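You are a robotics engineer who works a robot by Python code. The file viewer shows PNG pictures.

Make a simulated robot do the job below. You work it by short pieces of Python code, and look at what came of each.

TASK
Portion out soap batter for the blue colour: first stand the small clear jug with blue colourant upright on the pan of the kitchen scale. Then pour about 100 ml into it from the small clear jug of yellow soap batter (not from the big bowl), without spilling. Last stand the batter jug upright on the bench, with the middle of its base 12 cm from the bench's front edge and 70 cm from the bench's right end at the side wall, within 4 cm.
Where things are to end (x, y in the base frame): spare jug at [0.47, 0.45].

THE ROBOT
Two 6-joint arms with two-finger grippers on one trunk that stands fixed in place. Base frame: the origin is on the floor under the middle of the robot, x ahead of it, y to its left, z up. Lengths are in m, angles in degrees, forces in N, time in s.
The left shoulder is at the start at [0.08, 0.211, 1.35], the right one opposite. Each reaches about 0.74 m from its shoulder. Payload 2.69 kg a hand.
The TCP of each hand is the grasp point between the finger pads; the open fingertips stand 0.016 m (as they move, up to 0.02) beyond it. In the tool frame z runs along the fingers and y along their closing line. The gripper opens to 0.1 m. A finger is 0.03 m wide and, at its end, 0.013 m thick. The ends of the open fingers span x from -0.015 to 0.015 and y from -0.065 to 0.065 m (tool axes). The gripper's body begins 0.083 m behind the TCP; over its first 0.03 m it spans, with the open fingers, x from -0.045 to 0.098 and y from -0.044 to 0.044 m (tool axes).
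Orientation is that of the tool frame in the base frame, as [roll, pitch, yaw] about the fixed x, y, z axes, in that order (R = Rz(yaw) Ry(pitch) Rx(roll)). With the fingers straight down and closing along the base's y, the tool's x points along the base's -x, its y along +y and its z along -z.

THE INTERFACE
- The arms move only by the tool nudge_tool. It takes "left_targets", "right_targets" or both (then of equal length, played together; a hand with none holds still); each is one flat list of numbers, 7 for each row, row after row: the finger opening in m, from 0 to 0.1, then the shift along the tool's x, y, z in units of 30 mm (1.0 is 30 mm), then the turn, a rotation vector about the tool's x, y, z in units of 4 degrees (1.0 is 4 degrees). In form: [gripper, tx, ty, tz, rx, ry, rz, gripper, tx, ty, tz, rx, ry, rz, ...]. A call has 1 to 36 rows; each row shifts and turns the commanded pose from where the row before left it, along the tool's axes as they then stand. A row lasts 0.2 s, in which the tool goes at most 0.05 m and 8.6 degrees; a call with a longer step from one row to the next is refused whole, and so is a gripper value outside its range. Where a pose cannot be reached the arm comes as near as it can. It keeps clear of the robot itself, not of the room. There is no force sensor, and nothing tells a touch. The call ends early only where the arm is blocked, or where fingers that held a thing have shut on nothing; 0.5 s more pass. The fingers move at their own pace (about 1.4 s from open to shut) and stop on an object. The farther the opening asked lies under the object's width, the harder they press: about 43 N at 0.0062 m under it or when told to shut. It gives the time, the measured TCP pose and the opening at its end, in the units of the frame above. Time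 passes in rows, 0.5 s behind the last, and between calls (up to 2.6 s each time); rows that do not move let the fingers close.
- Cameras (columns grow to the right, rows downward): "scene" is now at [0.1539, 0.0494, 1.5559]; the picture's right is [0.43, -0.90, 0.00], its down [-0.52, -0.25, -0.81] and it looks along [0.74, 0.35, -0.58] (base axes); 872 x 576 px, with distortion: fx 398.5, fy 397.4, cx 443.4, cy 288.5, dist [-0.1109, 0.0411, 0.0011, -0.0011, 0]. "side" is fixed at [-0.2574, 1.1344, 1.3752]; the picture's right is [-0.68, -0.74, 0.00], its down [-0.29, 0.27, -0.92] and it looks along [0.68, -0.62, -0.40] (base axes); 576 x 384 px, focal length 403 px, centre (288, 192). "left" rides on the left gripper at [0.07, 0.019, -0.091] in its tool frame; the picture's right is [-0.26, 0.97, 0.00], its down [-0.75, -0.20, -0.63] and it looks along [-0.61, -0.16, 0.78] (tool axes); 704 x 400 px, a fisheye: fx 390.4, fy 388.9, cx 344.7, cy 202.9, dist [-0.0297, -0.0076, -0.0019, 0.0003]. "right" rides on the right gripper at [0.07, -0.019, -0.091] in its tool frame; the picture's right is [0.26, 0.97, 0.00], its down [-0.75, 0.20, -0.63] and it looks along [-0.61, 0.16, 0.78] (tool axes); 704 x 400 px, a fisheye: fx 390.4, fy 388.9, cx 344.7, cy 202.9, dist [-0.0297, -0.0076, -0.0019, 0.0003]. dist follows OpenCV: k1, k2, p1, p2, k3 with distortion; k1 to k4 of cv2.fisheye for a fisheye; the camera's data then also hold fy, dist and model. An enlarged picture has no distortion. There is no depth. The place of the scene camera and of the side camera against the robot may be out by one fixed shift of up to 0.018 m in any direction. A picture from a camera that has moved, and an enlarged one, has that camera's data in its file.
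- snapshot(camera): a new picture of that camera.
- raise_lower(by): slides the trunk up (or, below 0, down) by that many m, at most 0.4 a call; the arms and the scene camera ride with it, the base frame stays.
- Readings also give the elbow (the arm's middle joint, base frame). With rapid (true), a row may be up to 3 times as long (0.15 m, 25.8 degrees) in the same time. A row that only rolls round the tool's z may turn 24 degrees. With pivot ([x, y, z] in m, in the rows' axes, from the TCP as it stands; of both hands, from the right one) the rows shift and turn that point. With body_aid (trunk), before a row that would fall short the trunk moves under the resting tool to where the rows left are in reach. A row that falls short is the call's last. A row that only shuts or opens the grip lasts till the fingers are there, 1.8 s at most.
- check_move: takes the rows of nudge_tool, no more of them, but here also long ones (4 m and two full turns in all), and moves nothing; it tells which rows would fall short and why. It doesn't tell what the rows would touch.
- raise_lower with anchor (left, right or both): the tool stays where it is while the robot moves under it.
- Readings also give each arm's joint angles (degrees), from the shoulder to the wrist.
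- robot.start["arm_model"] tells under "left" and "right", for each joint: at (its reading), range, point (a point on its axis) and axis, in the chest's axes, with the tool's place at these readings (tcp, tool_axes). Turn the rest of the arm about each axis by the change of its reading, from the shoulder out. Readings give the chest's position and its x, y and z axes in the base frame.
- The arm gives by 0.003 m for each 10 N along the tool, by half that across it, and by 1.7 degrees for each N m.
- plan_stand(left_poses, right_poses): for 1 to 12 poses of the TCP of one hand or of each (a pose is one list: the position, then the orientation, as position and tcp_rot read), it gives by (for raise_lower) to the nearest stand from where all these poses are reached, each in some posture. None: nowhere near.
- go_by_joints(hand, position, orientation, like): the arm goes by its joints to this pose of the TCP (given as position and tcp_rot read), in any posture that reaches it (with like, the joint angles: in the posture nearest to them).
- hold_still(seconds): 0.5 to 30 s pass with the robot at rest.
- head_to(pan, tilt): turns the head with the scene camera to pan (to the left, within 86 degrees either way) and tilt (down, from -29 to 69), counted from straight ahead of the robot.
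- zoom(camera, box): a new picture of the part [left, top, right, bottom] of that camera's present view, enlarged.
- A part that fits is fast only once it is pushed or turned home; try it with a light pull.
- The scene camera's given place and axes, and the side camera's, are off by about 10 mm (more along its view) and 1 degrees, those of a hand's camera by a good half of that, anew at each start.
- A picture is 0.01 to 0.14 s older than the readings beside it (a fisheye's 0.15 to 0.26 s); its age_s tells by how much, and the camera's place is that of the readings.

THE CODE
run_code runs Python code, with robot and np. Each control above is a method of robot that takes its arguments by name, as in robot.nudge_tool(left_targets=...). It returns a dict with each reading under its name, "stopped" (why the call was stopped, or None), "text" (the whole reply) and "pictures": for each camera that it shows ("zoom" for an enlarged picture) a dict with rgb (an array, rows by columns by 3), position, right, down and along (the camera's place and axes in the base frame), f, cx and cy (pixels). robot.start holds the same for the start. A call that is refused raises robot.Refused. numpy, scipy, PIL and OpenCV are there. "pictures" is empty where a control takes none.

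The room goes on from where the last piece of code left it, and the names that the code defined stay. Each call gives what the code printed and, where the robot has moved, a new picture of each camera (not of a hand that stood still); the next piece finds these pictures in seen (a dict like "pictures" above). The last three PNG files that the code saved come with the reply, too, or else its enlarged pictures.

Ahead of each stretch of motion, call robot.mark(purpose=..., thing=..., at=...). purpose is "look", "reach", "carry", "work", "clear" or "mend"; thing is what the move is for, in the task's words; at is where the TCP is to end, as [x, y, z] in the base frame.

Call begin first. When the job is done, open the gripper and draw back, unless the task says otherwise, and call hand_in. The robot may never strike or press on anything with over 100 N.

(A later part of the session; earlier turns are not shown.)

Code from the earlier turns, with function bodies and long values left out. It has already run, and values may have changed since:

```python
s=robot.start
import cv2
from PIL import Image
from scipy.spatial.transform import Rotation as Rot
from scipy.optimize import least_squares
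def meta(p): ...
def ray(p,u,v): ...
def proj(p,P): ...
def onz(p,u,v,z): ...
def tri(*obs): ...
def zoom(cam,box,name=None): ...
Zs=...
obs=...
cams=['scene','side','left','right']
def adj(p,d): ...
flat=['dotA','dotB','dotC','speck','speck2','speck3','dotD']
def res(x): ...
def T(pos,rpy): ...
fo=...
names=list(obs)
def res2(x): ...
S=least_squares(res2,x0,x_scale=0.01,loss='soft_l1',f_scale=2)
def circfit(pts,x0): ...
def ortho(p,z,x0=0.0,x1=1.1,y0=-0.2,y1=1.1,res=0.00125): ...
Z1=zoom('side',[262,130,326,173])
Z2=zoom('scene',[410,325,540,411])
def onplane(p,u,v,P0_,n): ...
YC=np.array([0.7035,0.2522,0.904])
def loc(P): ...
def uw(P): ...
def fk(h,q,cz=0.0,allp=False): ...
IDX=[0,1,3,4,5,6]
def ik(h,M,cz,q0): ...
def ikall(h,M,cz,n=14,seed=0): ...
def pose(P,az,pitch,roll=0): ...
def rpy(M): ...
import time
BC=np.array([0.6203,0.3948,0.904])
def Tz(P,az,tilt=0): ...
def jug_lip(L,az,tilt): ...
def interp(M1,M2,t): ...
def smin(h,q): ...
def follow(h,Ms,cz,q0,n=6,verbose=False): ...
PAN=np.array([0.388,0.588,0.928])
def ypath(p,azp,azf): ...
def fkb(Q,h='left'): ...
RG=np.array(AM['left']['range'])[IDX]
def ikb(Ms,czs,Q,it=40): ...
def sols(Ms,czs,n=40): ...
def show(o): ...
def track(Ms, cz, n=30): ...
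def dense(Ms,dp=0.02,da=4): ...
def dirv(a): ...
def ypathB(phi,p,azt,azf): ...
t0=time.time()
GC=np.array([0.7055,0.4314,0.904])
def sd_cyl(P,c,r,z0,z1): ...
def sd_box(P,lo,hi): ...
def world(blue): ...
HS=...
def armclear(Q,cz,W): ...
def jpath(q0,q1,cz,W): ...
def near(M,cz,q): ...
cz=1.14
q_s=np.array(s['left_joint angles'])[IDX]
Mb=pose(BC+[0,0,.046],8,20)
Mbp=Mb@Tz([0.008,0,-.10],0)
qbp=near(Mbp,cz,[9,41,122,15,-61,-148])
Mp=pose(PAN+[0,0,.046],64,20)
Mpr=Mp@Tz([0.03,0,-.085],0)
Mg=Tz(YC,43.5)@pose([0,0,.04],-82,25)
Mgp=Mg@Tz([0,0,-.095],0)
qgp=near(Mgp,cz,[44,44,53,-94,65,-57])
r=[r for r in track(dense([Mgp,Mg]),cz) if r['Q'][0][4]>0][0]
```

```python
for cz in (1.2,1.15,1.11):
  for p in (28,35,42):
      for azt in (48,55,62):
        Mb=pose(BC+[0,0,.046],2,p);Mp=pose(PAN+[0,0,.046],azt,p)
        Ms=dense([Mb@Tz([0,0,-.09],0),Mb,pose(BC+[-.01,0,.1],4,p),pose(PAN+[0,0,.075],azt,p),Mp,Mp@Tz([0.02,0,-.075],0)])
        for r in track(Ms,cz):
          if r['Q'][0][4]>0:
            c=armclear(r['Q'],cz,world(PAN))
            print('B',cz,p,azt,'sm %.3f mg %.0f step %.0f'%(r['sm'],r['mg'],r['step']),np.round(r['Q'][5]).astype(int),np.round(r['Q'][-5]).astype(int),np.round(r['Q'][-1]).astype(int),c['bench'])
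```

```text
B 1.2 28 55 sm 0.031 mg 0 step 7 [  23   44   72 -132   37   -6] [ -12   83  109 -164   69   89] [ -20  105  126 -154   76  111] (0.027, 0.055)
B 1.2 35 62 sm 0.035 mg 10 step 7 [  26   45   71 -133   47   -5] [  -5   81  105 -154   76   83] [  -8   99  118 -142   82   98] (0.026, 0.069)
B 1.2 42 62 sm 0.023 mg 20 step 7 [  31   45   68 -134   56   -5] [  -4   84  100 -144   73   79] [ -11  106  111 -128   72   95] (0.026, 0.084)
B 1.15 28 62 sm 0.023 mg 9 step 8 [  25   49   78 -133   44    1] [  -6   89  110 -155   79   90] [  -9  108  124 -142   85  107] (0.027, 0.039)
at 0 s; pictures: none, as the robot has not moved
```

```python
for cz in (1.16,1.14):
  for p in (29,33,37):
      for azt in (65,70,75):
        Mb=pose(BC+[0,0,.046],2,p);Mp=pose(PAN+[0,0,.046],azt,p)
        Ms=dense([Mb@Tz([0,0,-.09],0),Mb,pose(BC+[-.01,0,.1],4,p),pose(PAN+[0,0,.075],azt,p),Mp,Mp@Tz([0.0,0,-.06],0)])
        for r in track(Ms,cz):
          if r['Q'][0][4]>0:
            c=armclear(r['Q'],cz,world(PAN))
            print('B',cz,p,azt,'sm %.3f mg %.0f step %.0f'%(r['sm'],r['mg'],r['step']),np.round(r['Q'][5]).astype(int),np.round(r['Q'][-4]).astype(int),np.round(r['Q'][-1]).astype(int),c['bench'])
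cz=1.15
Mb=pose(BC+[0,0,.046],2,32);Mbp=Mb@Tz([0.0,0,-.10],0)
qbp=near(Mbp,cz,[17,70,106,-133,55,30]);print(qbp,Mbp[:3,3]);jpath(q_s,qbp,cz,world(BC))
print(robot.plan_stand(left_poses=[list(Mb[:3,3])+rpy(Mb),list(Mg[:3,3])+rpy(Mg)])['text'])
```

```text
B 1.16 29 65 sm 0.043 mg 7 step 7 [  25   48   77 -133   44    0] [  -4   86  113 -156   86   90] [  -3   91  122 -151   94   96] (0.027, 0.044)
B 1.16 29 70 sm 0.050 mg 4 step 7 [  25   48   77 -133   44    0] [   1   81  112 -159   94   87] [   3   83  121 -156  104   90] (0.027, 0.044)
B 1.16 29 75 sm 0.053 mg 0 step 7 [  25   48   77 -133   44    0] [   6   76  110 -163  100   85] [   9   77  119 -161  111   86] (0.027, 0.044)
B 1.16 33 65 sm 0.038 mg 13 step 7 [  28   49   76 -133   50   -1] [  -3   89  110 -149   84   89] [  -3   95  119 -144   90   96] (0.027, 0.053)
B 1.16 33 70 sm 0.047 mg 10 step 7 [  28   49   76 -133   50   -1] [   2   84  109 -153   92   87] [   4   87  118 -148  100   91] (0.027, 0.053)
B 1.16 33 75 sm 0.052 mg 6 step 7 [  28   49   76 -133   50   -1] [   6   79  108 -156   99   85] [  10   80  116 -154  109   87] (0.027, 0.053)
B 1.16 37 65 sm 0.033 mg 19 step 6 [  30   49   74 -133   55   -1] [  -2   88  104 -145   79   84] [  -4   99  116 -136   85   95] (0.026, 0.059)
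B 1.16 37 70 sm 0.044 mg 16 step 6 [  30   49   74 -133   55   -1] [   2   84  103 -148   87   83] [   4   90  115 -141   97   91] (0.026, 0.059)
B 1.16 37 75 sm 0.051 mg 9 step 6 [  30   49   74 -133   55   -1] [   6   80  102 -152   94   83] [  10   83  113 -147  106   88] (0.026, 0.059)
B 1.14 29 65 sm 0.037 mg 11 step 7 [  27   50   79 -133   47    1] [  -3   91  113 -151   86   92] [  -2   97  122 -146   93   98] (0.027, 0.038)
B 1.14 29 70 sm 0.045 mg 8 step 7 [  27   50   79 -133   47    1] [   2   85  112 -155   94   88] [   5   88  121 -151  104   91] (0.027, 0.038)
B 1.14 29 75 sm 0.051 mg 3 step 7 [  27   50   79 -133   47    1] [   7   80  111 -159  101   85] [  11   80  119 -157  112   86] (0.027, 0.038)
B 1.14 33 65 sm 0.031 mg 17 step 7 [  29   50   77 -132   53    1] [  -3   94  110 -145   83   90] [  -3  101  119 -139   88   98] (0.027, 0.045)
B 1.14 33 70 sm 0.042 mg 14 step 7 [  29   50   77 -132   53    1] [   3   88  109 -148   92   87] [   5   91  118 -144  100   92] (0.027, 0.045)
B 1.14 33 75 sm 0.049 mg 6 step 7 [  29   50   77 -132   53    1] [   8   82  108 -153   99   85] [  11   84  116 -150  109   87] (0.027, 0.045)
B 1.14 37 65 sm 0.023 mg 23 step 6 [  32   50   76 -132   58    0] [  -2   93  104 -141   79   85] [  -5  106  115 -131   82   97] (0.026, 0.051)
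B 1.14 37 70 sm 0.038 mg 19 step 6 [  32   50   76 -132   58    0] [   3   88  103 -144   87   84] [   5   94  114 -137   96   91] (0.026, 0.051)
B 1.14 37 75 sm 0.047 mg 9 step 6 [  32   50   76 -132   58    0] [   8   83  102 -148   95   83] [  12   86  113 -143  106   88] (0.026, 0.051)
[  15.1318   69.7113  102.0039 -125.9454   53.2022   22.0752] [0.5355 0.3918 1.003 ]
dev 0.054 sink 0.0
[[0.198, 0.254, 1.127], [0.285, 0.266, 1.115], [0.367, 0.285, 1.104], [0.44, 0.315, 1.086], [0.497, 0.352, 1.054], [0.536, 0.392, 1.003]]
{'bench': (0.08, 0.114), 'scale': (0.119, 0.112), 'bowl': (0.287, 0.187), 'green': (0.11, 0.271), 'yellow': (0.122, 0.289), 'blue': (0.041, 0.191)}
by: -0.3
at 0 s; pictures: scene, side
```

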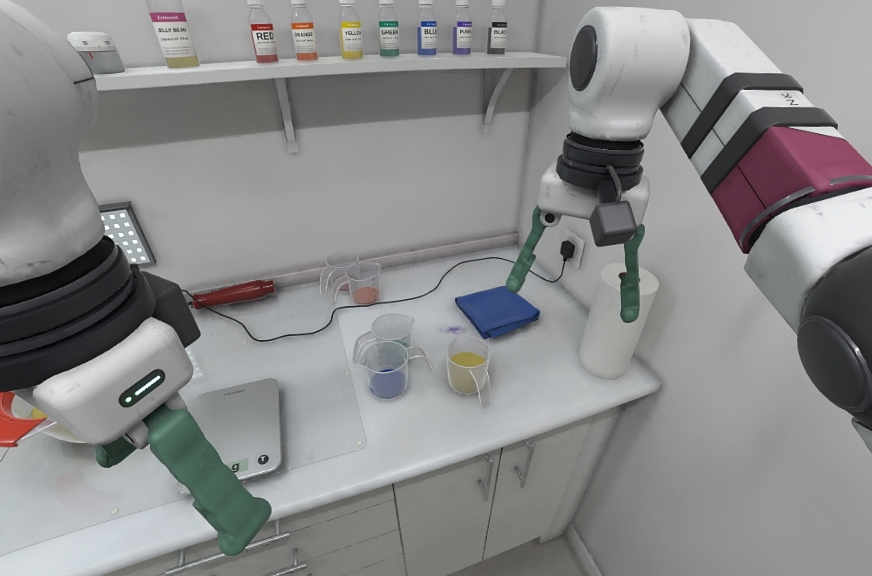

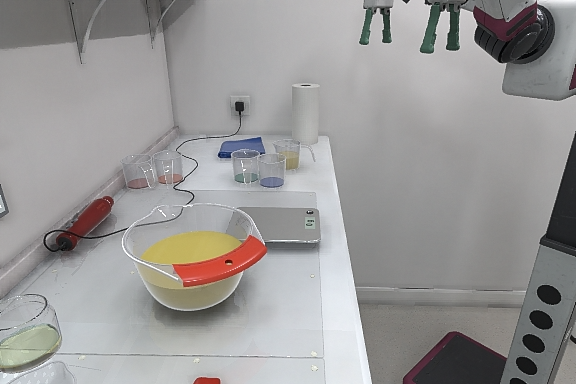

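```python
def q7(q):return [float(q[0]),float(q[1]),0.0]+[float(a) for a in q[2:]]
def fl(v):return [float(a) for a in v]
Mb=pose(BC+[0,0,.044],2,31);Mbp=Mb@Tz([0.0,0,-.095],0)
qbp=near(Mbp,1.128,[17,70,106,-133,55,30]);print(qbp)
robot.mark(purpose='reach',thing='small clear jug with blue colourant',at=fl(Mb[:3,3]))
r=robot.raise_lower(by=-0.22);print(r['text'])
r=robot.go_by_joints(hand='left',position=fl(Mbp[:3,3]),orientation=fl(rpy(Mbp)),like=q7(qbp));print(r['text']);last=r
```

```text
[  16.7051   71.0355  101.9519 -124.9882   53.5737   22.5693]
clock: 1.1
left_position: [0.1971, 0.2549, 1.3051]
left_tcp_rot: [-180.0, -0.1, -180.0]
left_gripper_width: 0.1
left_joint angles: [31.2, 124.8, 0.0, 135.9, -43.6, 88.0, -135.1]
left_elbow: [0.0556, 0.4474, 1.4981]
right_position: [0.5057, 0.0746, 1.3034]
right_tcp_rot: [-179.9, 0.2, 179.9]
right_gripper_width: 0.0997
right_joint angles: [108.0, -2.5, 0.0, 15.9, -155.4, 114.9, -148.9]
right_elbow: [0.3368, -0.0818, 1.432]
trunk travel left (down, up): [-0.888, 0.052]
chest position: [-0.0013, 0.0001, 1.331]
chest axes: [[1.0, -0.0002, 0.0008], [0.0002, 1.0, 0.0002], [-0.0008, -0.0002, 1.0]]
head pan, tilt: [25.3, 35.5]
stopped: the arm was blocked (arm near the robot's body); the commanded pose is now the measured one
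clock: 4.1
left_position: [0.539, 0.3912, 0.9964]
left_tcp_rot: [179.3, -58.8, 2.6]
left_gripper_width: 0.1
left_joint angles: [6.0, 42.6, 0.0, 80.7, -133.0, 30.1, -4.9]
left_elbow: [0.1257, 0.406, 1.1222]
right_position: [0.5049, 0.0746, 1.3022]
right_tcp_rot: [-179.9, 0.1, 179.9]
right_gripper_width: 0.0997
right_joint angles: [108.2, -2.5, 0.0, 15.6, -155.3, 114.8, -149.0]
right_elbow: [0.3368, -0.0818, 1.432]
trunk travel left (down, up): [-0.888, 0.052]
chest position: [-0.0007, 0.0007, 1.3303]
chest axes: [[1.0, 0.0, -0.0002], [0.0, 1.0, -0.0002], [0.0002, 0.0002, 1.0]]
head pan, tilt: [25.3, 35.5]
at 4 s; pictures: scene, right, left, side
```

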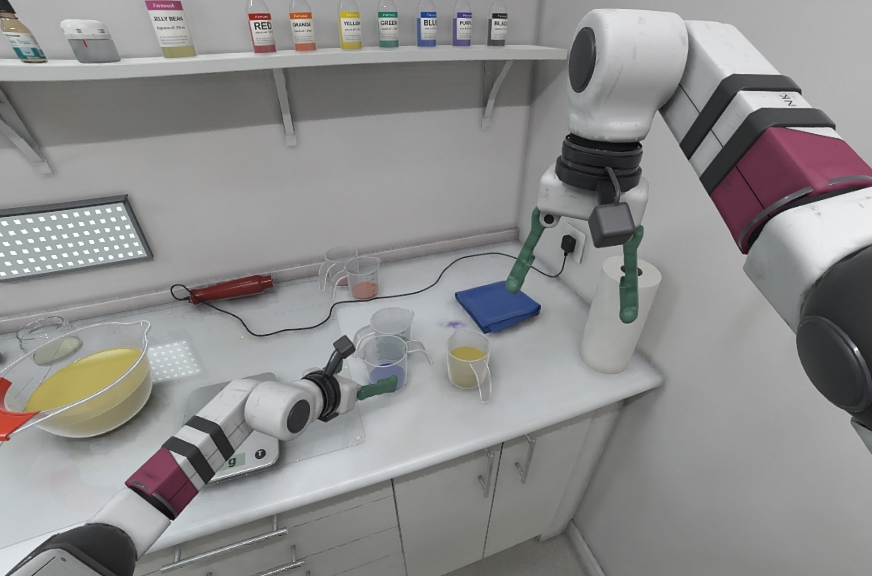

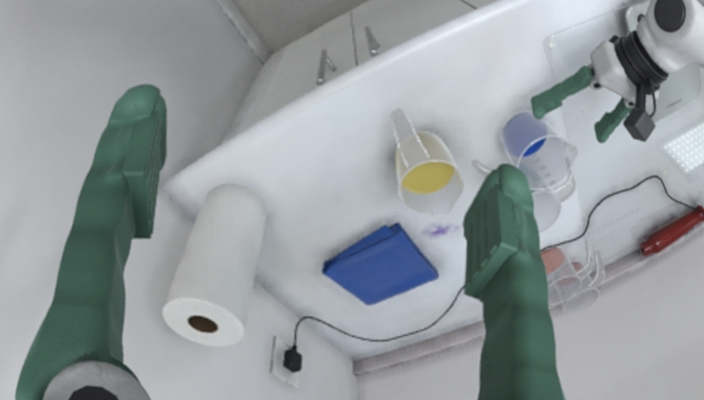

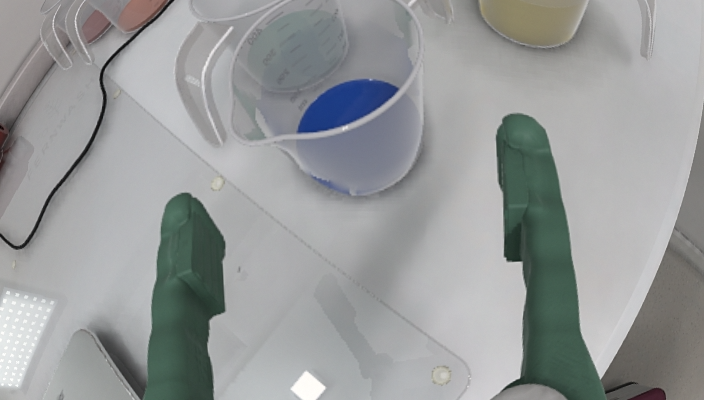

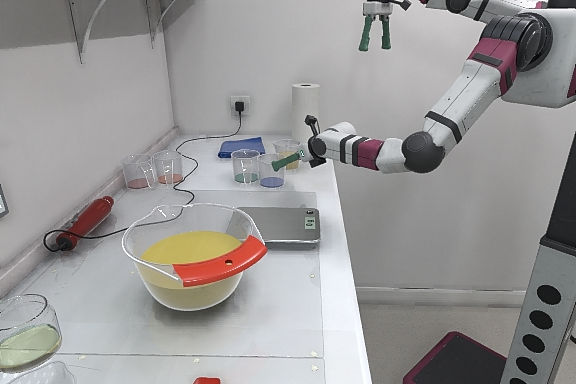

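```python
S1={k:v for k,v in seen.items()}
print(robot.check_move(right_targets=[0.1,0,0,0,0,0,0])['text'])
def cur(r=None,h='left'):
    r=r or last;return T(r[h+'_position'],r[h+'_tcp_rot'])
print(fk('left',last['left_joint angles'],1.3303)[:3,3],cur()[:3,3],Mbp[:3,3])
L1=zoom('left',[160,0,460,220]);print(meta(L1))
R1=zoom('right',[480,40,660,220]);C1=zoom('scene',[320,300,500,420])
```

```text
every row is in reach
[0.5391 0.3914 0.9966] [0.539  0.3912 0.9964] [0.5389 0.392  0.9969]
{'position': array([0.4988, 0.3738, 1.1028]), 'right': array([-0.099 , -0.9712, -0.2166]), 'down': array([-0.9328,  0.1664, -0.3196]), 'along': array([ 0.3464,  0.1703, -0.9224]), 'f': 759.4, 'cx': 444.3, 'cy': 578.8, 'age_s': 0.241}
at 4 s; pictures: scene, side, 023_zoom.png, 024_zoom.png, 025_zoom.png
```

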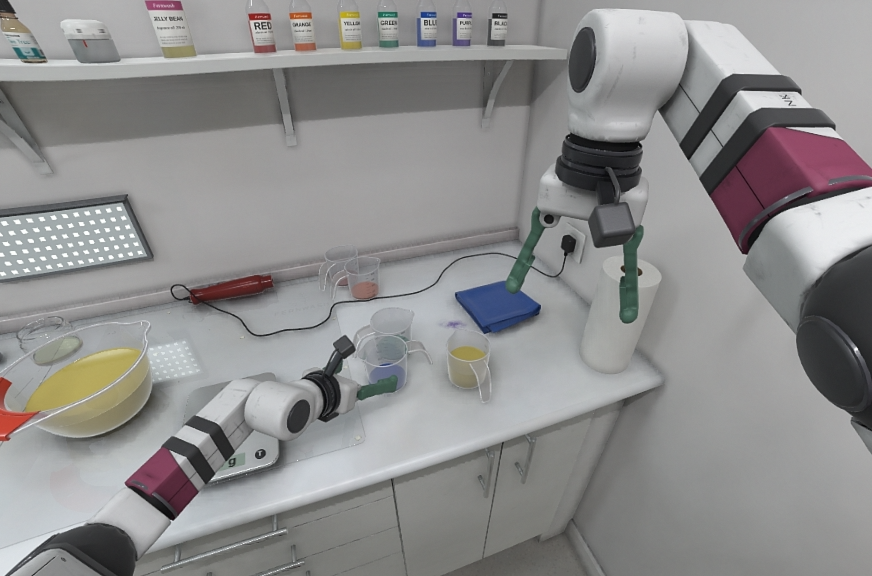

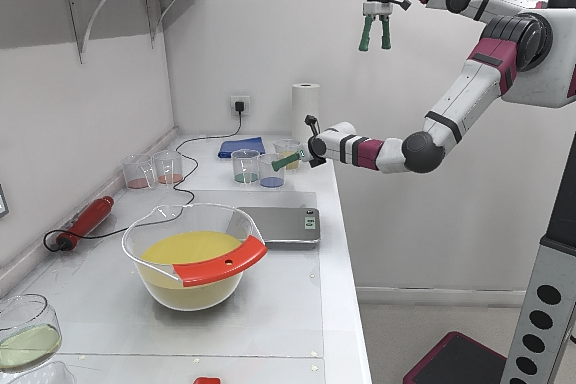

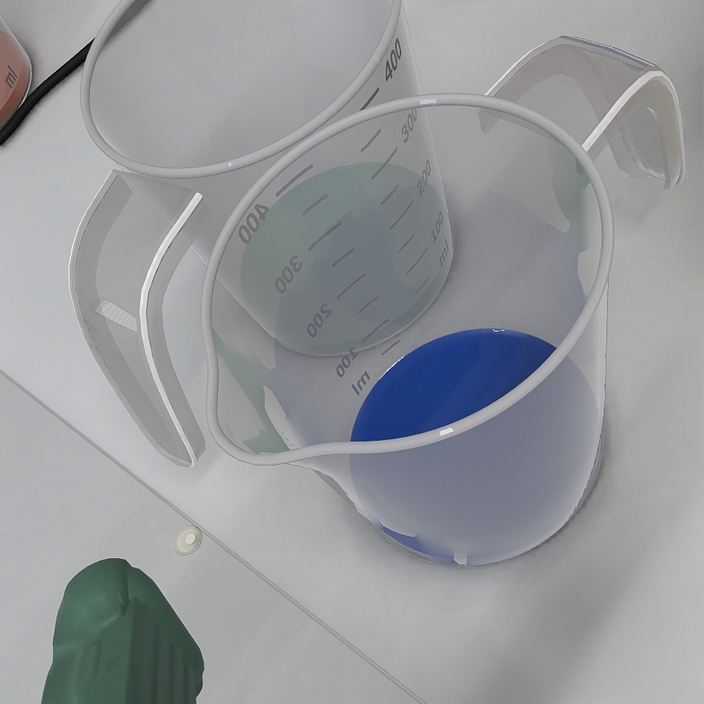

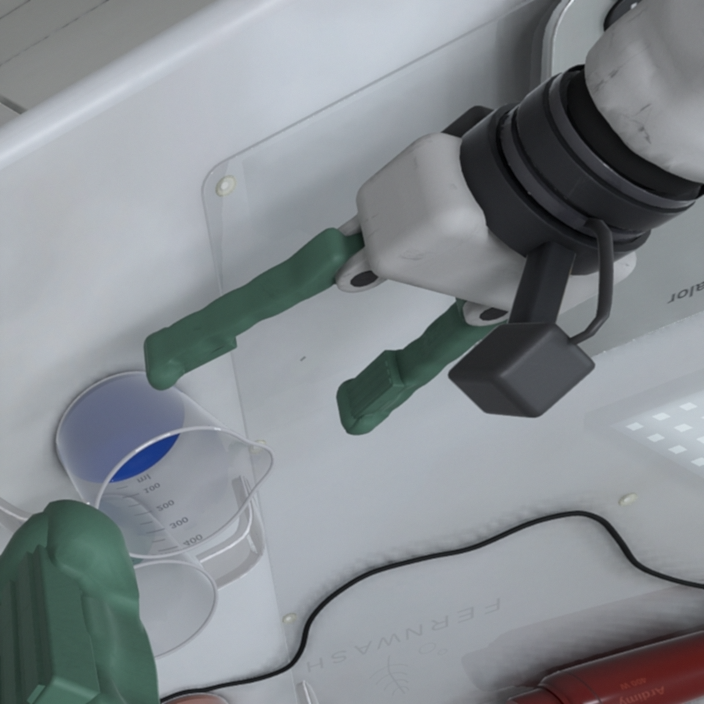

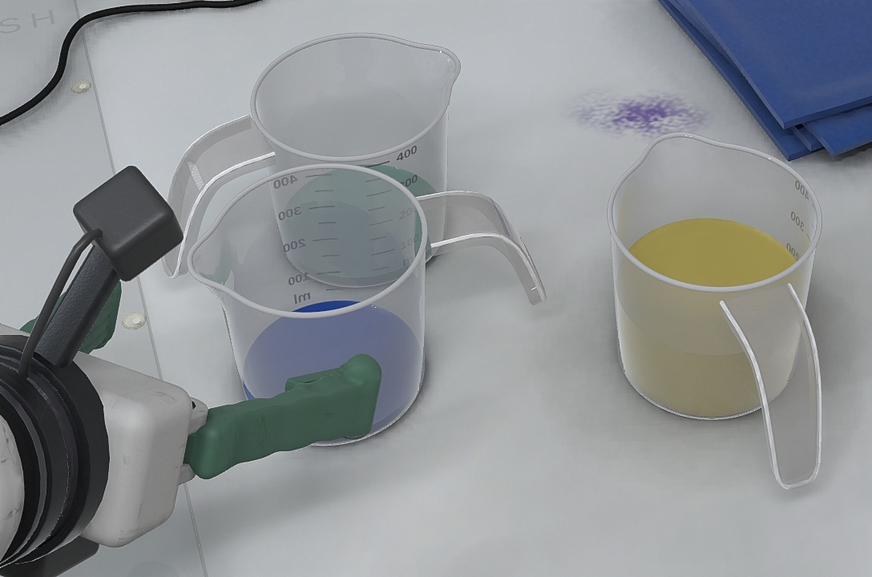

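```python
TL1=cur()
Zs.update({'L1':(L1,'left'),'L1f':(S1['left'],'left'),'R1':(R1,'right'),'C1':(C1,'scene'),'Z1':(Z1,'side'),'Z2':(Z2,'scene')})
obs['dotB']+=[('L1',189,540),('C1',134,321)];obs['dotA']+=[('L1f',441,375),('R1',226,185)];obs['speck']+=[('L1f',239,269),('R1',303,358)]
obs['dotC']+=[('L1f',117,93),('R1',289,619),('C1',81,87)];obs['dotD']+=[('R1',628,499)]
fo+=[(R1,'right',TL1,1,160,361,3),(R1,'right',TL1,-1,356,407,3),(C1,'scene',TL1,1,361,397,3)]
rims={'blue':[('A',385,282),('A',300,221),('A',280,356),('A',349,336),('A',216,251),('B',228,184),('B',364,183),('B',295,161),('E',490,289),('E',385,375),('E',450,427),('G',378,297),('G',440,342),('G',470,228),
 ('L1',428,101),('L1',446,432),('L1',607,230),('L1',560,356),('L1',560,134),('L1',300,151),('L1',225,235),('C1',424,228),('C1',325,317),('C1',335,165),('R1',200,428),('R1',100,500),('R1',150,558)],
'yellow':[('Z2',246,180),('Z2',385,281),('Z2',533,180),('Z2',470,101),('Z2',290,252),('Z2',490,254),('Z1',347,115),('Z1',250,87),('Z1',240,152),('E',88,425),('E',160,361),('E',241,420),('E',135,484),('G',144,428),('G',220,379),('G',200,470)]}
def res3(x):
    n=4*len(rims);r=list(res2(x[:-n]));D={c:x[6*i:6*i+6] for i,c in enumerate(cams)}
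    for (k,pts),c4 in zip(rims.items(),x[-n:].reshape(-1,4)):
        for a,u,v in pts:
            p,c=Zs[a];r.append((np.linalg.norm(onz(adj(p,D[c]),u,v,c4[2])[:2]-c4[:2])-c4[3])/0.0006)
    return np.array(r)
flat=[k for k in flat if not k.startswith('speck')]
S3=least_squares(res3,np.concatenate([S.x,[.62,.395,.988,.044,.704,.252,.988,.044]]),x_scale=0.01,loss='soft_l1',f_scale=2)
DC={c:S3.x[6*i:6*i+6] for i,c in enumerate(cams)}
for c in cams: print(c,DC[c][:3],np.degrees(DC[c][3:]))
PT=dict(zip(names,S3.x[24:-11].reshape(-1,3)))
for k in PT: print(k,PT[k])
print(S3.x[-11:],S3.cost);print(np.round(res3(S3.x)[-64:],1))
A,B,C,D,E,F,G,H=[adj(Zs[k][0],DC[Zs[k][1]]) for k in 'ABCDEFGH'];L1a=adj(L1,DC['left'])
print('blue base',circfit([(A,295,473),(A,235,447),(A,365,440),(B,297,327),(B,245,316),(B,350,314),(E,425,230),(E,355,272),(G,430,132),(G,360,165),(L1a,462,567),(L1a,570,520),(L1a,390,540),(L1a,602,450)],[.62,.4,.91,.036]))
```

```text
scene [-0.0025  0.0024  0.0104] [ 0.2533  0.1296 -0.1293]
side [-0.003   0.0098 -0.03  ] [ 0.1226 -0.0309 -0.1705]
left [ 0.0003 -0.004  -0.0034] [ 0.1553 -0.7225  0.3727]
right [0.0051 0.0031 0.0108] [0.0951 0.3123 0.2137]
dotA [0.4768 0.3727 0.8997]
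dotB [0.6104 0.4983 0.8992]
dotC [0.7351 0.6258 0.8994]
speck [0.5492 0.4808 0.9035]
T [0.363  0.4923 0.9241]
dispR [0.3526 0.5191 0.9222]
dispF [0.336  0.5018 0.9227]
dispR2 [0.3104 0.5612 0.9219]
dispF2 [0.2947 0.5446 0.9216]
stain [0.8435 0.3506 0.8964]
speck2 [0.4128 0.7893 0.9047]
speck3 [0.5566 0.8692 0.9053]
dotD [0.5796 0.7802 0.8988]
yspout [0.7449 0.2927 0.9819]
bspout [0.5851 0.4377 0.9832]
yhand [0.6364 0.1892 0.9195]
dotE [0.1885 0.6594 0.8994]
[0.8993 0.0578 0.0099 0.622  0.3994 0.9831 0.0441 0.7052 0.2556 0.9831 0.044 ] 60.660304074040965
[ 0.6 -0.1 -0.5 -0.  -0.4  0.4  0.8  0.5  0.7 -0.1 -0.4  0.8 -0.2  0.8 -0.   0.1 -0.7  0.  -0.7  0.3  0.1  0.8 -1.2 -0.7  0.2 -1.2 -1.4 -0.8  0.3
  0.1 -1.6  0.3  0.2 -1.3  0.2  0.2  0.4 -1.   0.2 -0.3  0.4  1.1 -0.1  2.9  0.8 -0.5  0.8  1.8 -0.9 -0.6  0.9 -0.2  0.4 -0.9  0.2 -0.4  0.1 -0.6
  1.8  0.6 -0.   0.1 -0.6  0.5]
blue base (array([0.6212, 0.3995, 0.8993, 0.0388]), array([ 0.3, -1.2, -0.7, -0.2,  0.5, -0.7,  0.2, -0.7,  0.8,  1.1,  0. ,  0.1, -0.1,  0.5]))
at 4 s; pictures: none, as the robot has not moved
```

```python
LA=zoom('left',[120,180,270,330]);LB=zoom('left',[450,105,610,275])
ims=[]
for Z,sg in((LA,-1),(LB,1)):
    im=np.ascontiguousarray(Z['rgb']).copy()
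    for pp,col in((adj(Z,DC['left']),(255,0,0)),(Z,(0,0,255))):
        for poly in ([[.01,.0515,.006],[-.01,.0515,.006],[-.01,.0443,-.023],[.01,.0443,-.023]],[[.015,.052,.01],[.015,.065,.01],[-.015,.065,.01],[-.015,.052,.01]]):
            uv=proj(pp,[(TL1@[a,sg*b,c,1])[:3] for a,b,c in poly])
            cv2.polylines(im,[np.round(uv).astype(np.int32)],True,col,1)
    ims.append(im)
Image.fromarray(np.hstack(ims)).save('f.png')
```

```text
at 4 s; pictures: f.png
```

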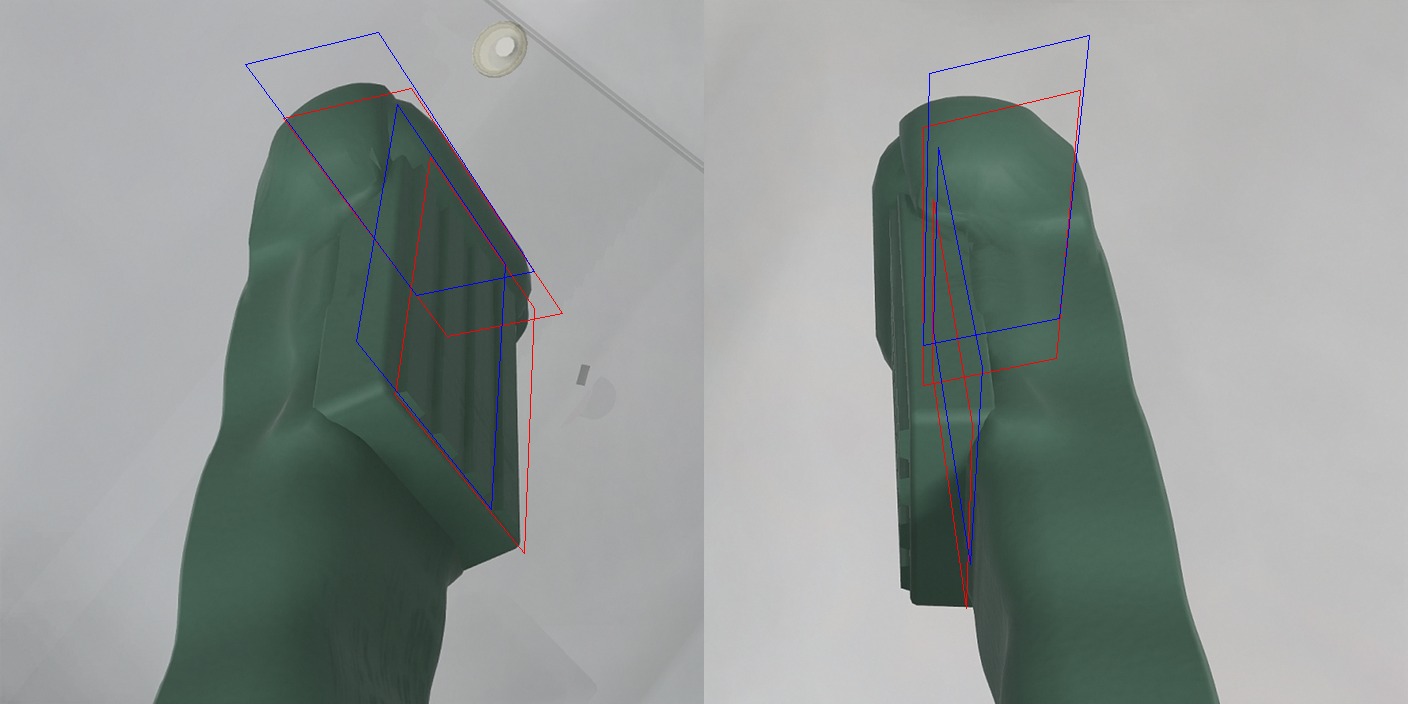

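```python
pads=[(LA,-1,1,0,381,385),(LA,-1,-1,0,515,549),(LA,-1,1,1,313,405),(LB,1,1,0,208,415),(LB,1,-1,0,208,605),(LB,1,1,1,290,408)]
def res4(x):
    r=list(res3(x[:-5]));wx,yi,zi,yo,zo=x[-5:];d=x[12:18]
    r+=[(wx-.0105)/.002,(yi-.045)/.002,(zi+.023)/.003,(yo-yi-.004)/.002,(zo-zi+.001)/.001]
    for Z,sg,sx,o,u,v in pads:
        r+=list((proj(adj(Z,d),(TL1@[sx*wx,sg*(yo if o else yi),zo if o else zi,1])[:3])[0]-[u,v])/3)
    return np.array(r)
S4=least_squares(res4,np.concatenate([S3.x,[.0105,.045,-.023,.049,-.024]]),x_scale=0.01,loss='soft_l1',f_scale=2)
DC={c:S4.x[6*i:6*i+6] for i,c in enumerate(cams)}
for c in cams: print(c,DC[c][:3],np.degrees(DC[c][3:]))
PT=dict(zip(names,S4.x[24:-16].reshape(-1,3)))
for k in PT: print(k,PT[k])
print(S4.x[-16:],S4.cost);print(np.round(res4(S4.x)[-17:],1))
A,B,C,D,E,F,G,H=[adj(Zs[k][0],DC[Zs[k][1]]) for k in 'ABCDEFGH'];L1a=adj(L1,DC['left'])
print('blue base',circfit([(A,295,473),(A,235,447),(A,365,440),(B,297,327),(B,245,316),(B,350,314),(E,425,230),(E,355,272),(G,430,132),(G,360,165),(L1a,462,567),(L1a,570,520),(L1a,390,540),(L1a,602,450)],[.62,.4,.91,.036]))
zs=PT['dispR'][2]
for p,pts in((F,[(345,268),(440,357),(440,412),(320,520),(250,520),(165,462),(160,400),(270,280)]),(H,[(575,180),(520,385),(470,448),(310,512),(270,490),(274,330),(330,252),(530,150)])):
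    print(np.array([uw(onz(p,u,v,zs)) for u,v in pts]).round(3).tolist())
```

```text
scene [-0.004   0.0029  0.0111] [0.2319 0.3574 0.0303]
side [-0.0063  0.0086 -0.0248] [ 0.1348  0.1867 -0.0719]
left [ 0.0036 -0.0048 -0.0036] [ 0.1057 -1.1135  0.5913]
right [0.0053 0.0026 0.0106] [0.1811 0.1508 0.3892]
dotA [0.4768 0.3714 0.9008]
dotB [0.6105 0.496  0.9003]
dotC [0.7349 0.622  0.9009]
speck [0.5493 0.4788 0.9046]
T [0.3638 0.4912 0.9252]
dispR [0.3535 0.518  0.9232]
dispF [0.3369 0.5008 0.9237]
dispR2 [0.3117 0.5602 0.923 ]
dispF2 [0.2959 0.5437 0.9227]
stain [0.8416 0.3473 0.8978]
speck2 [0.4146 0.7853 0.9067]
speck3 [0.5578 0.8633 0.9074]
dotD [0.5806 0.7758 0.9002]
yspout [0.7436 0.2903 0.9826]
bspout [0.585  0.4357 0.9839]
yhand [0.635  0.1877 0.9204]
dotE [0.1908 0.6584 0.9008]
[ 0.9006  0.0579  0.0104  0.6215  0.3972  0.9838  0.0439  0.7039  0.2536  0.9839  0.0439  0.0105  0.0432 -0.0215  0.0485 -0.0223] 69.02944397318439
[-0.  -0.9  0.5  0.6  0.2 -0.2 -0.6  0.4 -0.8  0.  -0.2  0.   0.7  0.9  0.6  0.   0.2]
blue base (array([0.6208, 0.3974, 0.9003, 0.0386]), array([ 0.4, -1.2, -0.7, -0.3,  0.6, -0.8,  0.3, -0.7,  1. ,  1.3, -0.1,  0. , -0.2,  0.4]))
[[0.624, 0.23], [0.748, 0.229], [0.793, 0.205], [0.8, 0.091], [0.741, 0.058], [0.624, 0.06], [0.578, 0.096], [0.582, 0.198]]
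[[0.614, 0.228], [0.756, 0.231], [0.798, 0.207], [0.797, 0.093], [0.754, 0.061], [0.613, 0.059], [0.578, 0.092], [0.58, 0.198]]
at 4 s; pictures: none, as the robot has not moved
```

```python
BC=np.array([0.6213,0.3973,0.900]);YC=np.array([0.7037,0.2536,0.900]);GC=np.array([0.706,0.434,0.9]);PAN=np.array([0.390,0.594,0.923])
Mb=pose(BC+[0,0,.044],2,31)
robot.mark(purpose='reach',thing='small clear jug with blue colourant',at=fl(Mb[:3,3]))
r=robot.raise_lower(by=-0.2,anchor='left');print(r['text']);last=r
```

```text
clock: 7.6
left_position: [0.539, 0.3934, 0.9985]
left_tcp_rot: [179.5, -58.9, 2.4]
left_gripper_width: 0.1
left_joint angles: [16.6, 70.8, 0.0, 101.8, -124.9, 53.4, 22.4]
left_elbow: [0.1528, 0.4788, 1.0513]
right_position: [0.5058, 0.0754, 1.1008]
right_tcp_rot: [-179.9, 0.1, 179.9]
right_gripper_width: 0.0997
right_joint angles: [108.0, -2.4, 0.0, 15.9, -155.4, 114.8, -148.9]
right_elbow: [0.3387, -0.0811, 1.2325]
trunk travel left (down, up): [-0.688, 0.252]
chest position: [0.0001, -0.0002, 1.1305]
chest axes: [[1.0, 0.0, -0.0002], [0.0, 1.0, -0.0003], [0.0002, 0.0003, 1.0]]
head pan, tilt: [25.3, 35.5]
at 8 s; pictures: scene, right, side
```

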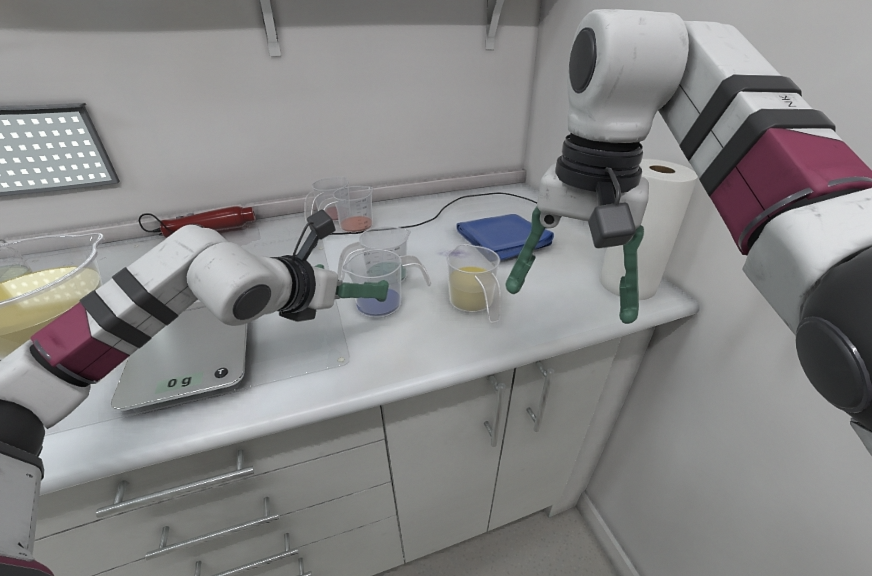

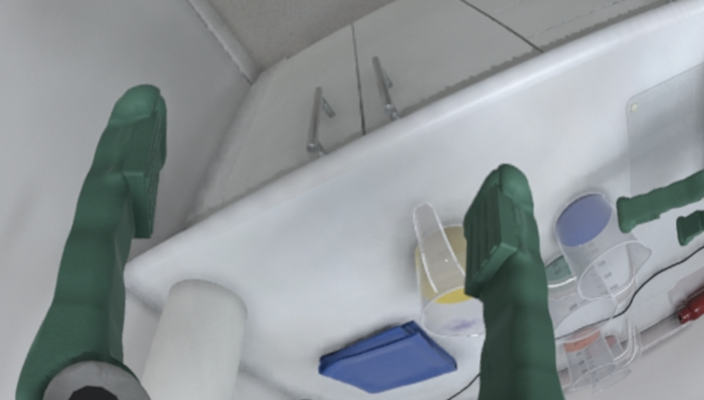

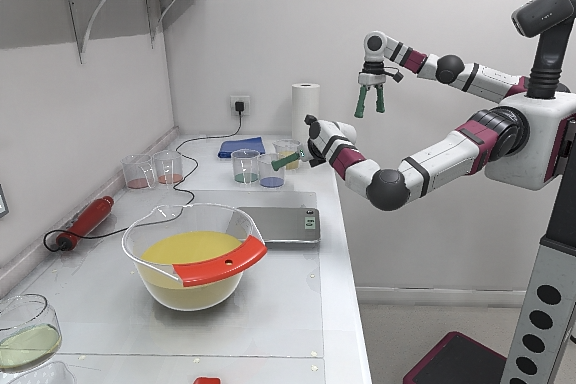

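```python
from scipy.interpolate import CubicSpline, PchipInterpolator
def rows(M0,Ms,g):
    g=np.broadcast_to(g,len(Ms));out=[]
    for M,gg in zip(Ms,g):
        d=np.linalg.inv(M0)@M;out+=[float(gg)]+fl(d[:3,3]/0.03)+fl(np.degrees(Rot.from_matrix(d[:3,:3]).as_rotvec())/4);M0=M
    return out
def ease(n):
    t=np.linspace(0,1,n+1)[1:];return 0.5-0.5*np.cos(np.pi*t)
def brief(r):
    print({k:r[k] for k in('stopped','clock','left_position','left_tcp_rot','left_gripper_width','left_joint angles','chest position')})
def play(Ms,g,check=True):
    global CMD,last
    rw=rows(CMD,Ms,g)
    if check:
        c=robot.check_move(left_targets=rw)['text']
        if 'every row is in reach' not in c: raise RuntimeError(c)
    r=robot.nudge_tool(left_targets=rw);last=r;brief(r)
    CMD=Ms[-1] if not r['stopped'] else cur(r)
    d=np.linalg.inv(Ms[-1])@cur(r);print('err mm',(cur(r)[:3,3]-Ms[-1][:3,3])*1e3,'deg',np.degrees(Rot.from_matrix(d[:3,:3]).as_rotvec()))
    if r['stopped']: raise RuntimeError(r['text'])
    return r
CMD=interp(Mbp,cur(),0.5)
Mb=pose(BC+[-0.002,0,.044],2,31)
Mline=Mb@Tz([0,0,-.095],0)
Ms=[interp(interp(CMD,Mline,min(1,t*2.2)),Mb,t) for t in ease(8)]
robot.mark(purpose='reach',thing='small clear jug with blue colourant',at=fl(Mb[:3,3]))
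play(Ms,0.1)
L2=zoom('left',[130,0,600,400]);C2=zoom('scene',[310,220,460,330]);R2=zoom('right',[520,170,690,340])
```

```text
{'stopped': None, 'clock': 9.6, 'left_position': [0.6193, 0.3962, 0.9433], 'left_tcp_rot': [179.8, -59.2, 2.0], 'left_gripper_width': 0.1, 'left_joint angles': [27.5, 51.0, 0.0, 78.7, -131.9, 49.8, 1.4], 'chest position': [0.0001, -0.0003, 1.1306]}
err mm [ 0.  -1.1 -0.7] deg [-0.2     0.2     0.0003]
at 10 s; pictures: scene, left, side, 033_zoom.png, 034_zoom.png, 035_zoom.png
```

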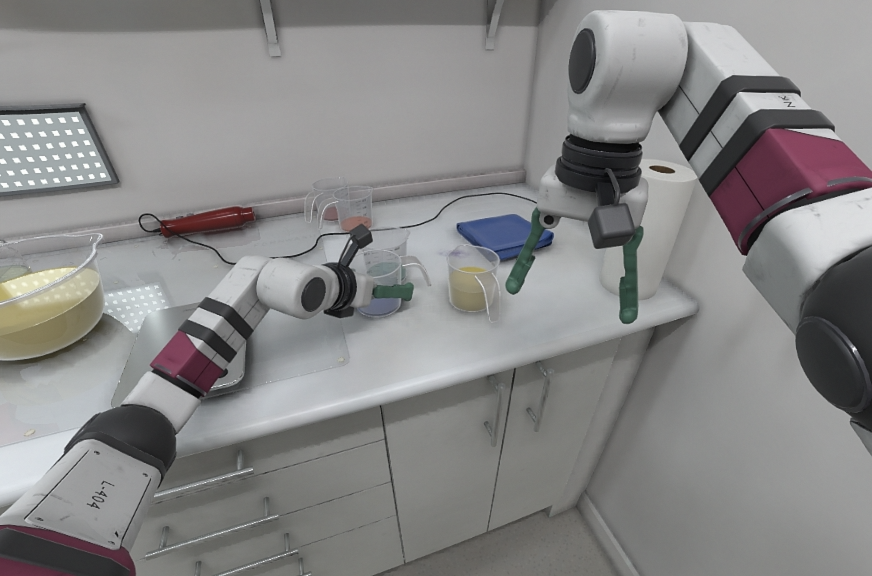

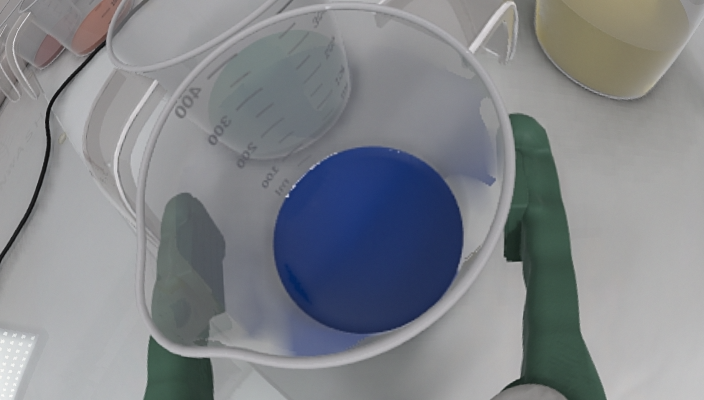

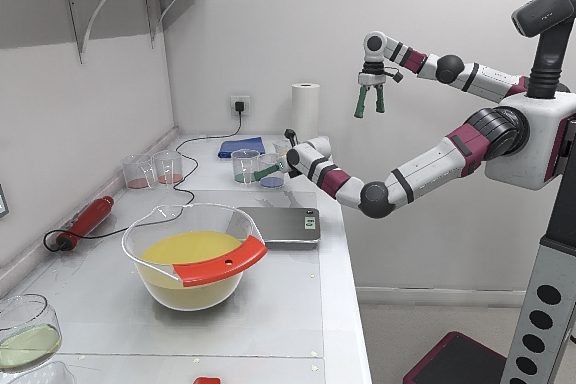

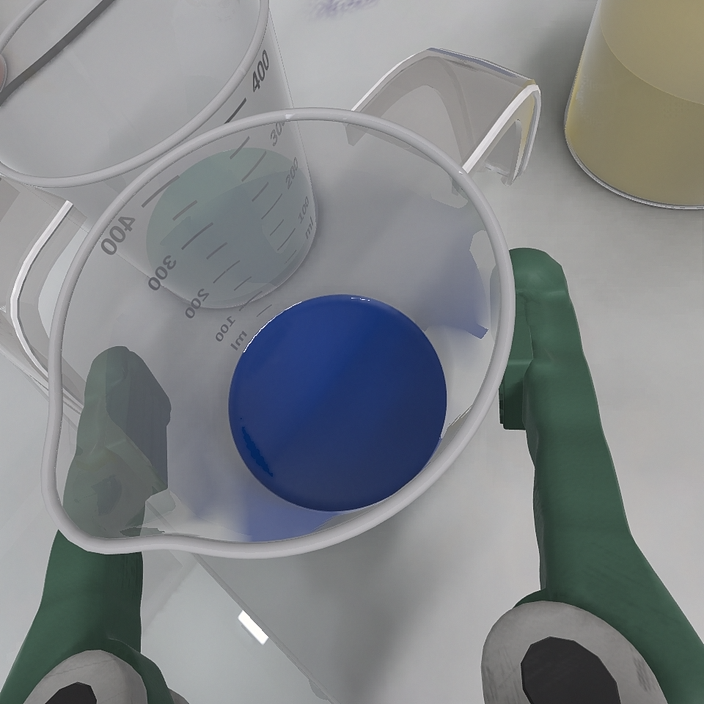

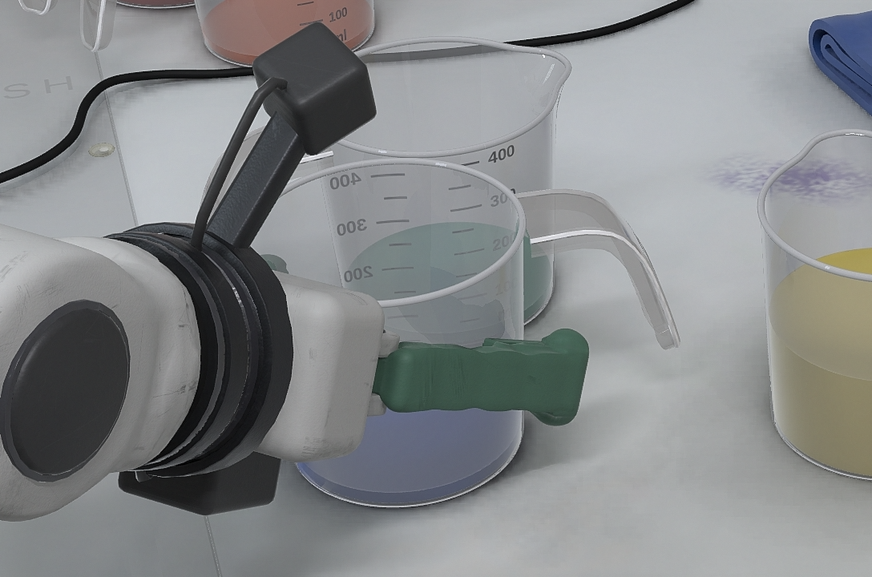

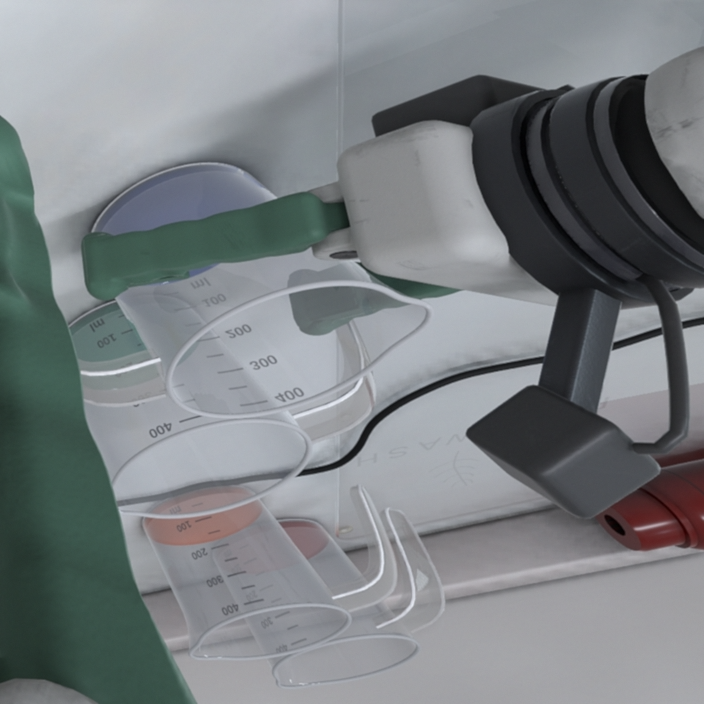

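```python
L2a=adj(L2,DC['left']);C2a=adj(C2,DC['scene']);R2a=adj(R2,DC['right'])
print(circfit([(L2a,310,114),(L2a,440,160),(L2a,508,300),(L2a,450,456),(L2a,280,550),(L2a,65,300),(L2a,150,172),(C2a,523,220),(C2a,400,161),(C2a,400,303),(R2a,168,385),(R2a,250,417),(R2a,300,285)],[.62,.4,.98,.044]))
CMD[:3,3]+=[0,-0.0007,-0.0007]
play([CMD.copy()],0.078)
L3=zoom('left',[130,0,600,400]);C3=zoom('scene',[310,220,460,330])
```

```text
(array([0.6213, 0.3966, 0.9839, 0.0452]), array([ 1.4,  0.5,  0.5,  0. , -0.5,  0.3,  1.8, -1.2, -0.9, -1.6, -0.6, -1.7,  2. ]))
{'stopped': None, 'clock': 10.8, 'left_position': [0.6196, 0.3964, 0.9431], 'left_tcp_rot': [179.7, -59.3, 2.1], 'left_gripper_width': 0.0917, 'left_joint angles': [27.5, 51.0, 0.0, 78.6, -131.8, 49.7, 1.3], 'chest position': [0.0001, -0.0003, 1.1306]}
err mm [ 0.3 -0.2 -0.2] deg [-0.2141  0.3001 -0.0505]
at 11 s; pictures: scene, left, side, 039_zoom.png, 040_zoom.png
```

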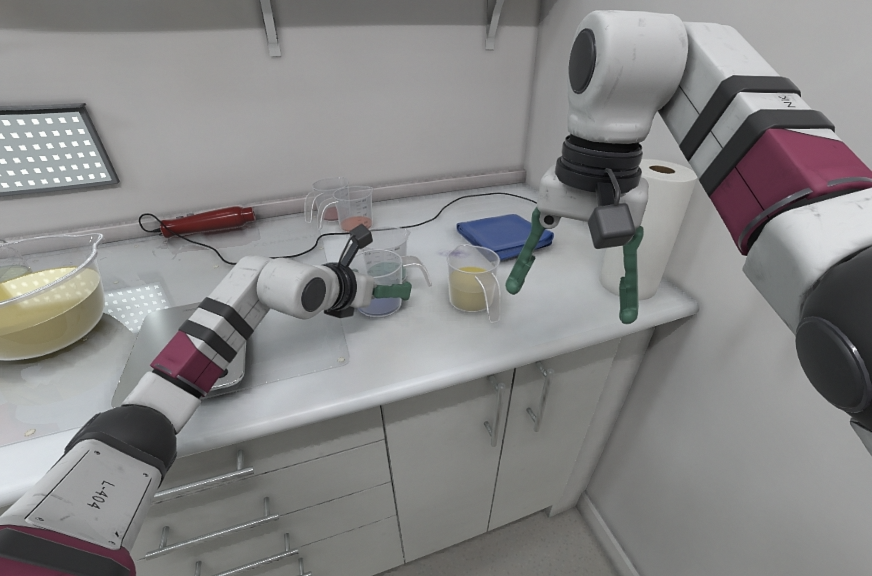

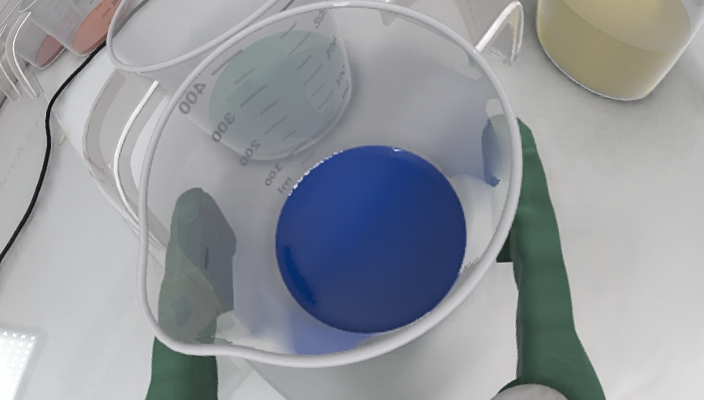

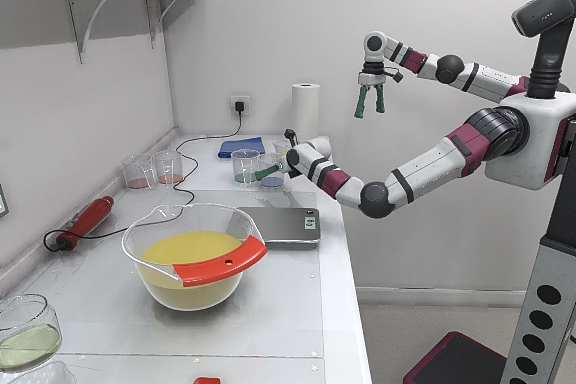

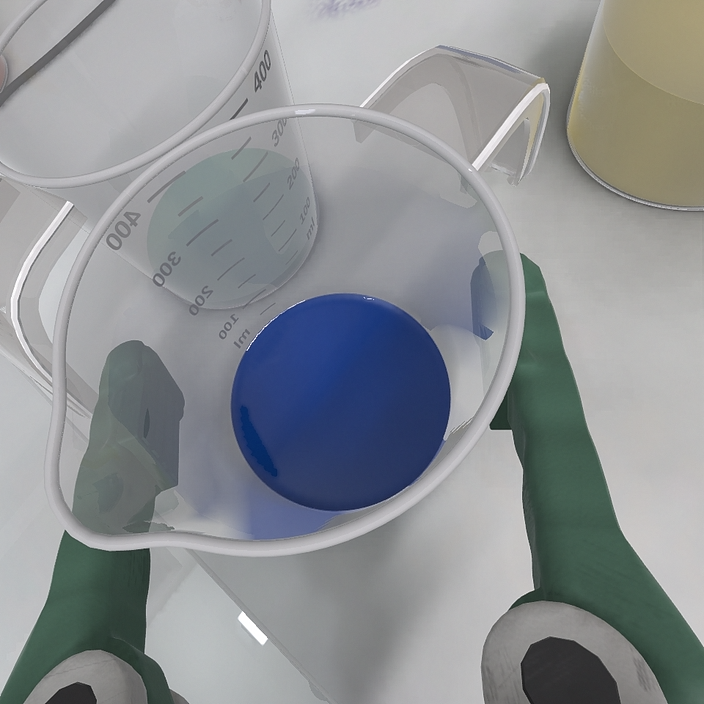

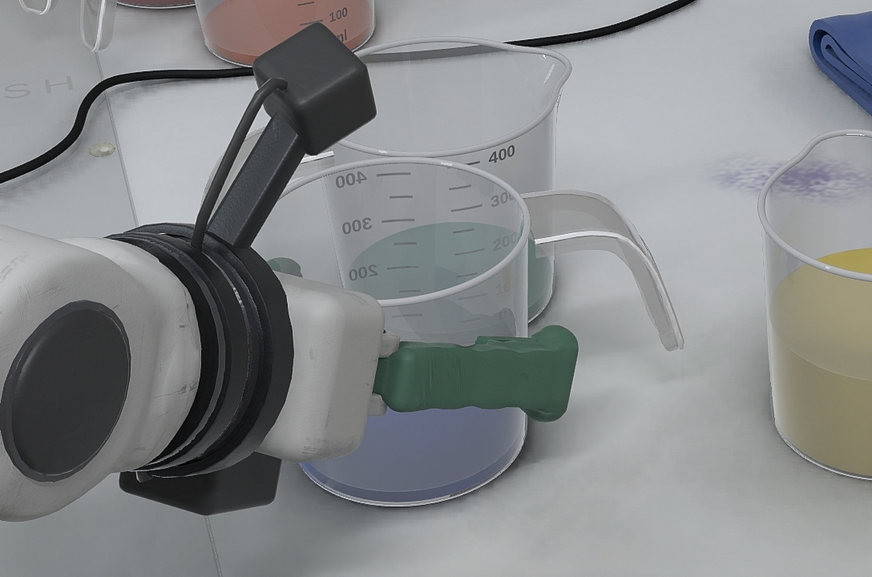

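```python
def spline(K,n,w=None):
    K=np.array(K,float);w=np.array(w if w is not None else [1,1,1]+[0.003]*(K.shape[1]-3))
    d=np.concatenate([[0],np.cumsum(np.linalg.norm(np.diff(K,axis=0)*w,axis=1)**0.8)])
    return PchipInterpolator(d/d[-1],K)(ease(n))
def P5(k):return pose(k[:3],k[3],k[4])
def trk(Ms,cz=None,q=None):
    cz=cz or last['chest position'][2];q=np.array(last['left_joint angles'])[IDX] if q is None else q
    Q=[q];SM=[];E_=[]
    for M in Ms:
        q2,e,sm=ikb(M[None],np.array([cz]),Q[-1][None].astype(float),it=15);Q.append(q2[0]);SM.append(sm[0]);E_.append(e[0])
    Q=np.array(Q);print('err %.4f sm %.3f..%.3f mg %.0f step %.0f'%(max(E_),min(SM),max(SM),min((Q-RG[:,0]).min(),(RG[:,1]-Q).min()),np.abs(np.diff(Q,axis=0)).max()),np.round(Q[-1]))
    return Q
def steps(Ms,M0=None):
    L=[CMD if M0 is None else M0]+list(Ms)
    print('max step',max(np.linalg.norm(a[:3,3]-b[:3,3]) for a,b in zip(L[:-1],L[1:])).round(4),max(np.degrees(Rot.from_matrix(a[:3,:3].T@b[:3,:3]).magnitude()) for a,b in zip(L[:-1],L[1:])).round(1))
p0=CMD[:3,3].copy();hb=p0[2]-0.900
pe=PAN-dirv(69)*0.0025+[0,0,hb]
K=[[*p0,2,31],[*(p0+[-.012,-.003,.025]),2,31],[*(p0+[-.06,.012,.055]),10,31],[.44,.53,p0[2]+.062,52,31],[*(pe+[0.001,-.002,.028]),68.5,31],[*(pe+[0,0,.008]),69,31]]
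Ms=[P5(k) for k in spline(K,24)];steps(Ms);Q=trk(Ms);print(armclear(Q,1.13,world(PAN)))
robot.mark(purpose='carry',thing='small clear jug with blue colourant, onto the pan of the kitchen scale',at=fl(pe))
play(Ms,0.078)
L4=zoom('left',[130,0,600,400]);D4=zoom('side',[220,170,340,250]);C4=zoom('scene',[110,260,300,420])
```

```text
max step 0.0273 7.0
err 0.0000 sm -0.071..-0.045 mg 14 step 9 [   1.   88.  107. -150.   88.   86.]
{'bench': (0.02, 0.033), 'scale': (0.027, 0.031), 'bowl': (0.089, 0.188), 'green': (0.028, 0.174), 'yellow': (0.057, 0.201), 'blue': (-0.022, 0.074)}
{'stopped': None, 'clock': 16.1, 'left_position': [0.3896, 0.5906, 0.9743], 'left_tcp_rot': [180.0, -59.0, 69.3], 'left_gripper_width': 0.0915, 'left_joint angles': [1.7, 87.9, 0.0, 106.8, -150.4, 88.0, 86.4], 'chest position': [0.0001, -0.0002, 1.1306]}
err mm [ 0.4959 -1.066   0.    ] deg [ 0.2572 -0.     -0.1545]
at 16 s; pictures: scene, left, side, 044_zoom.png, 045_zoom.png, 046_zoom.png
```

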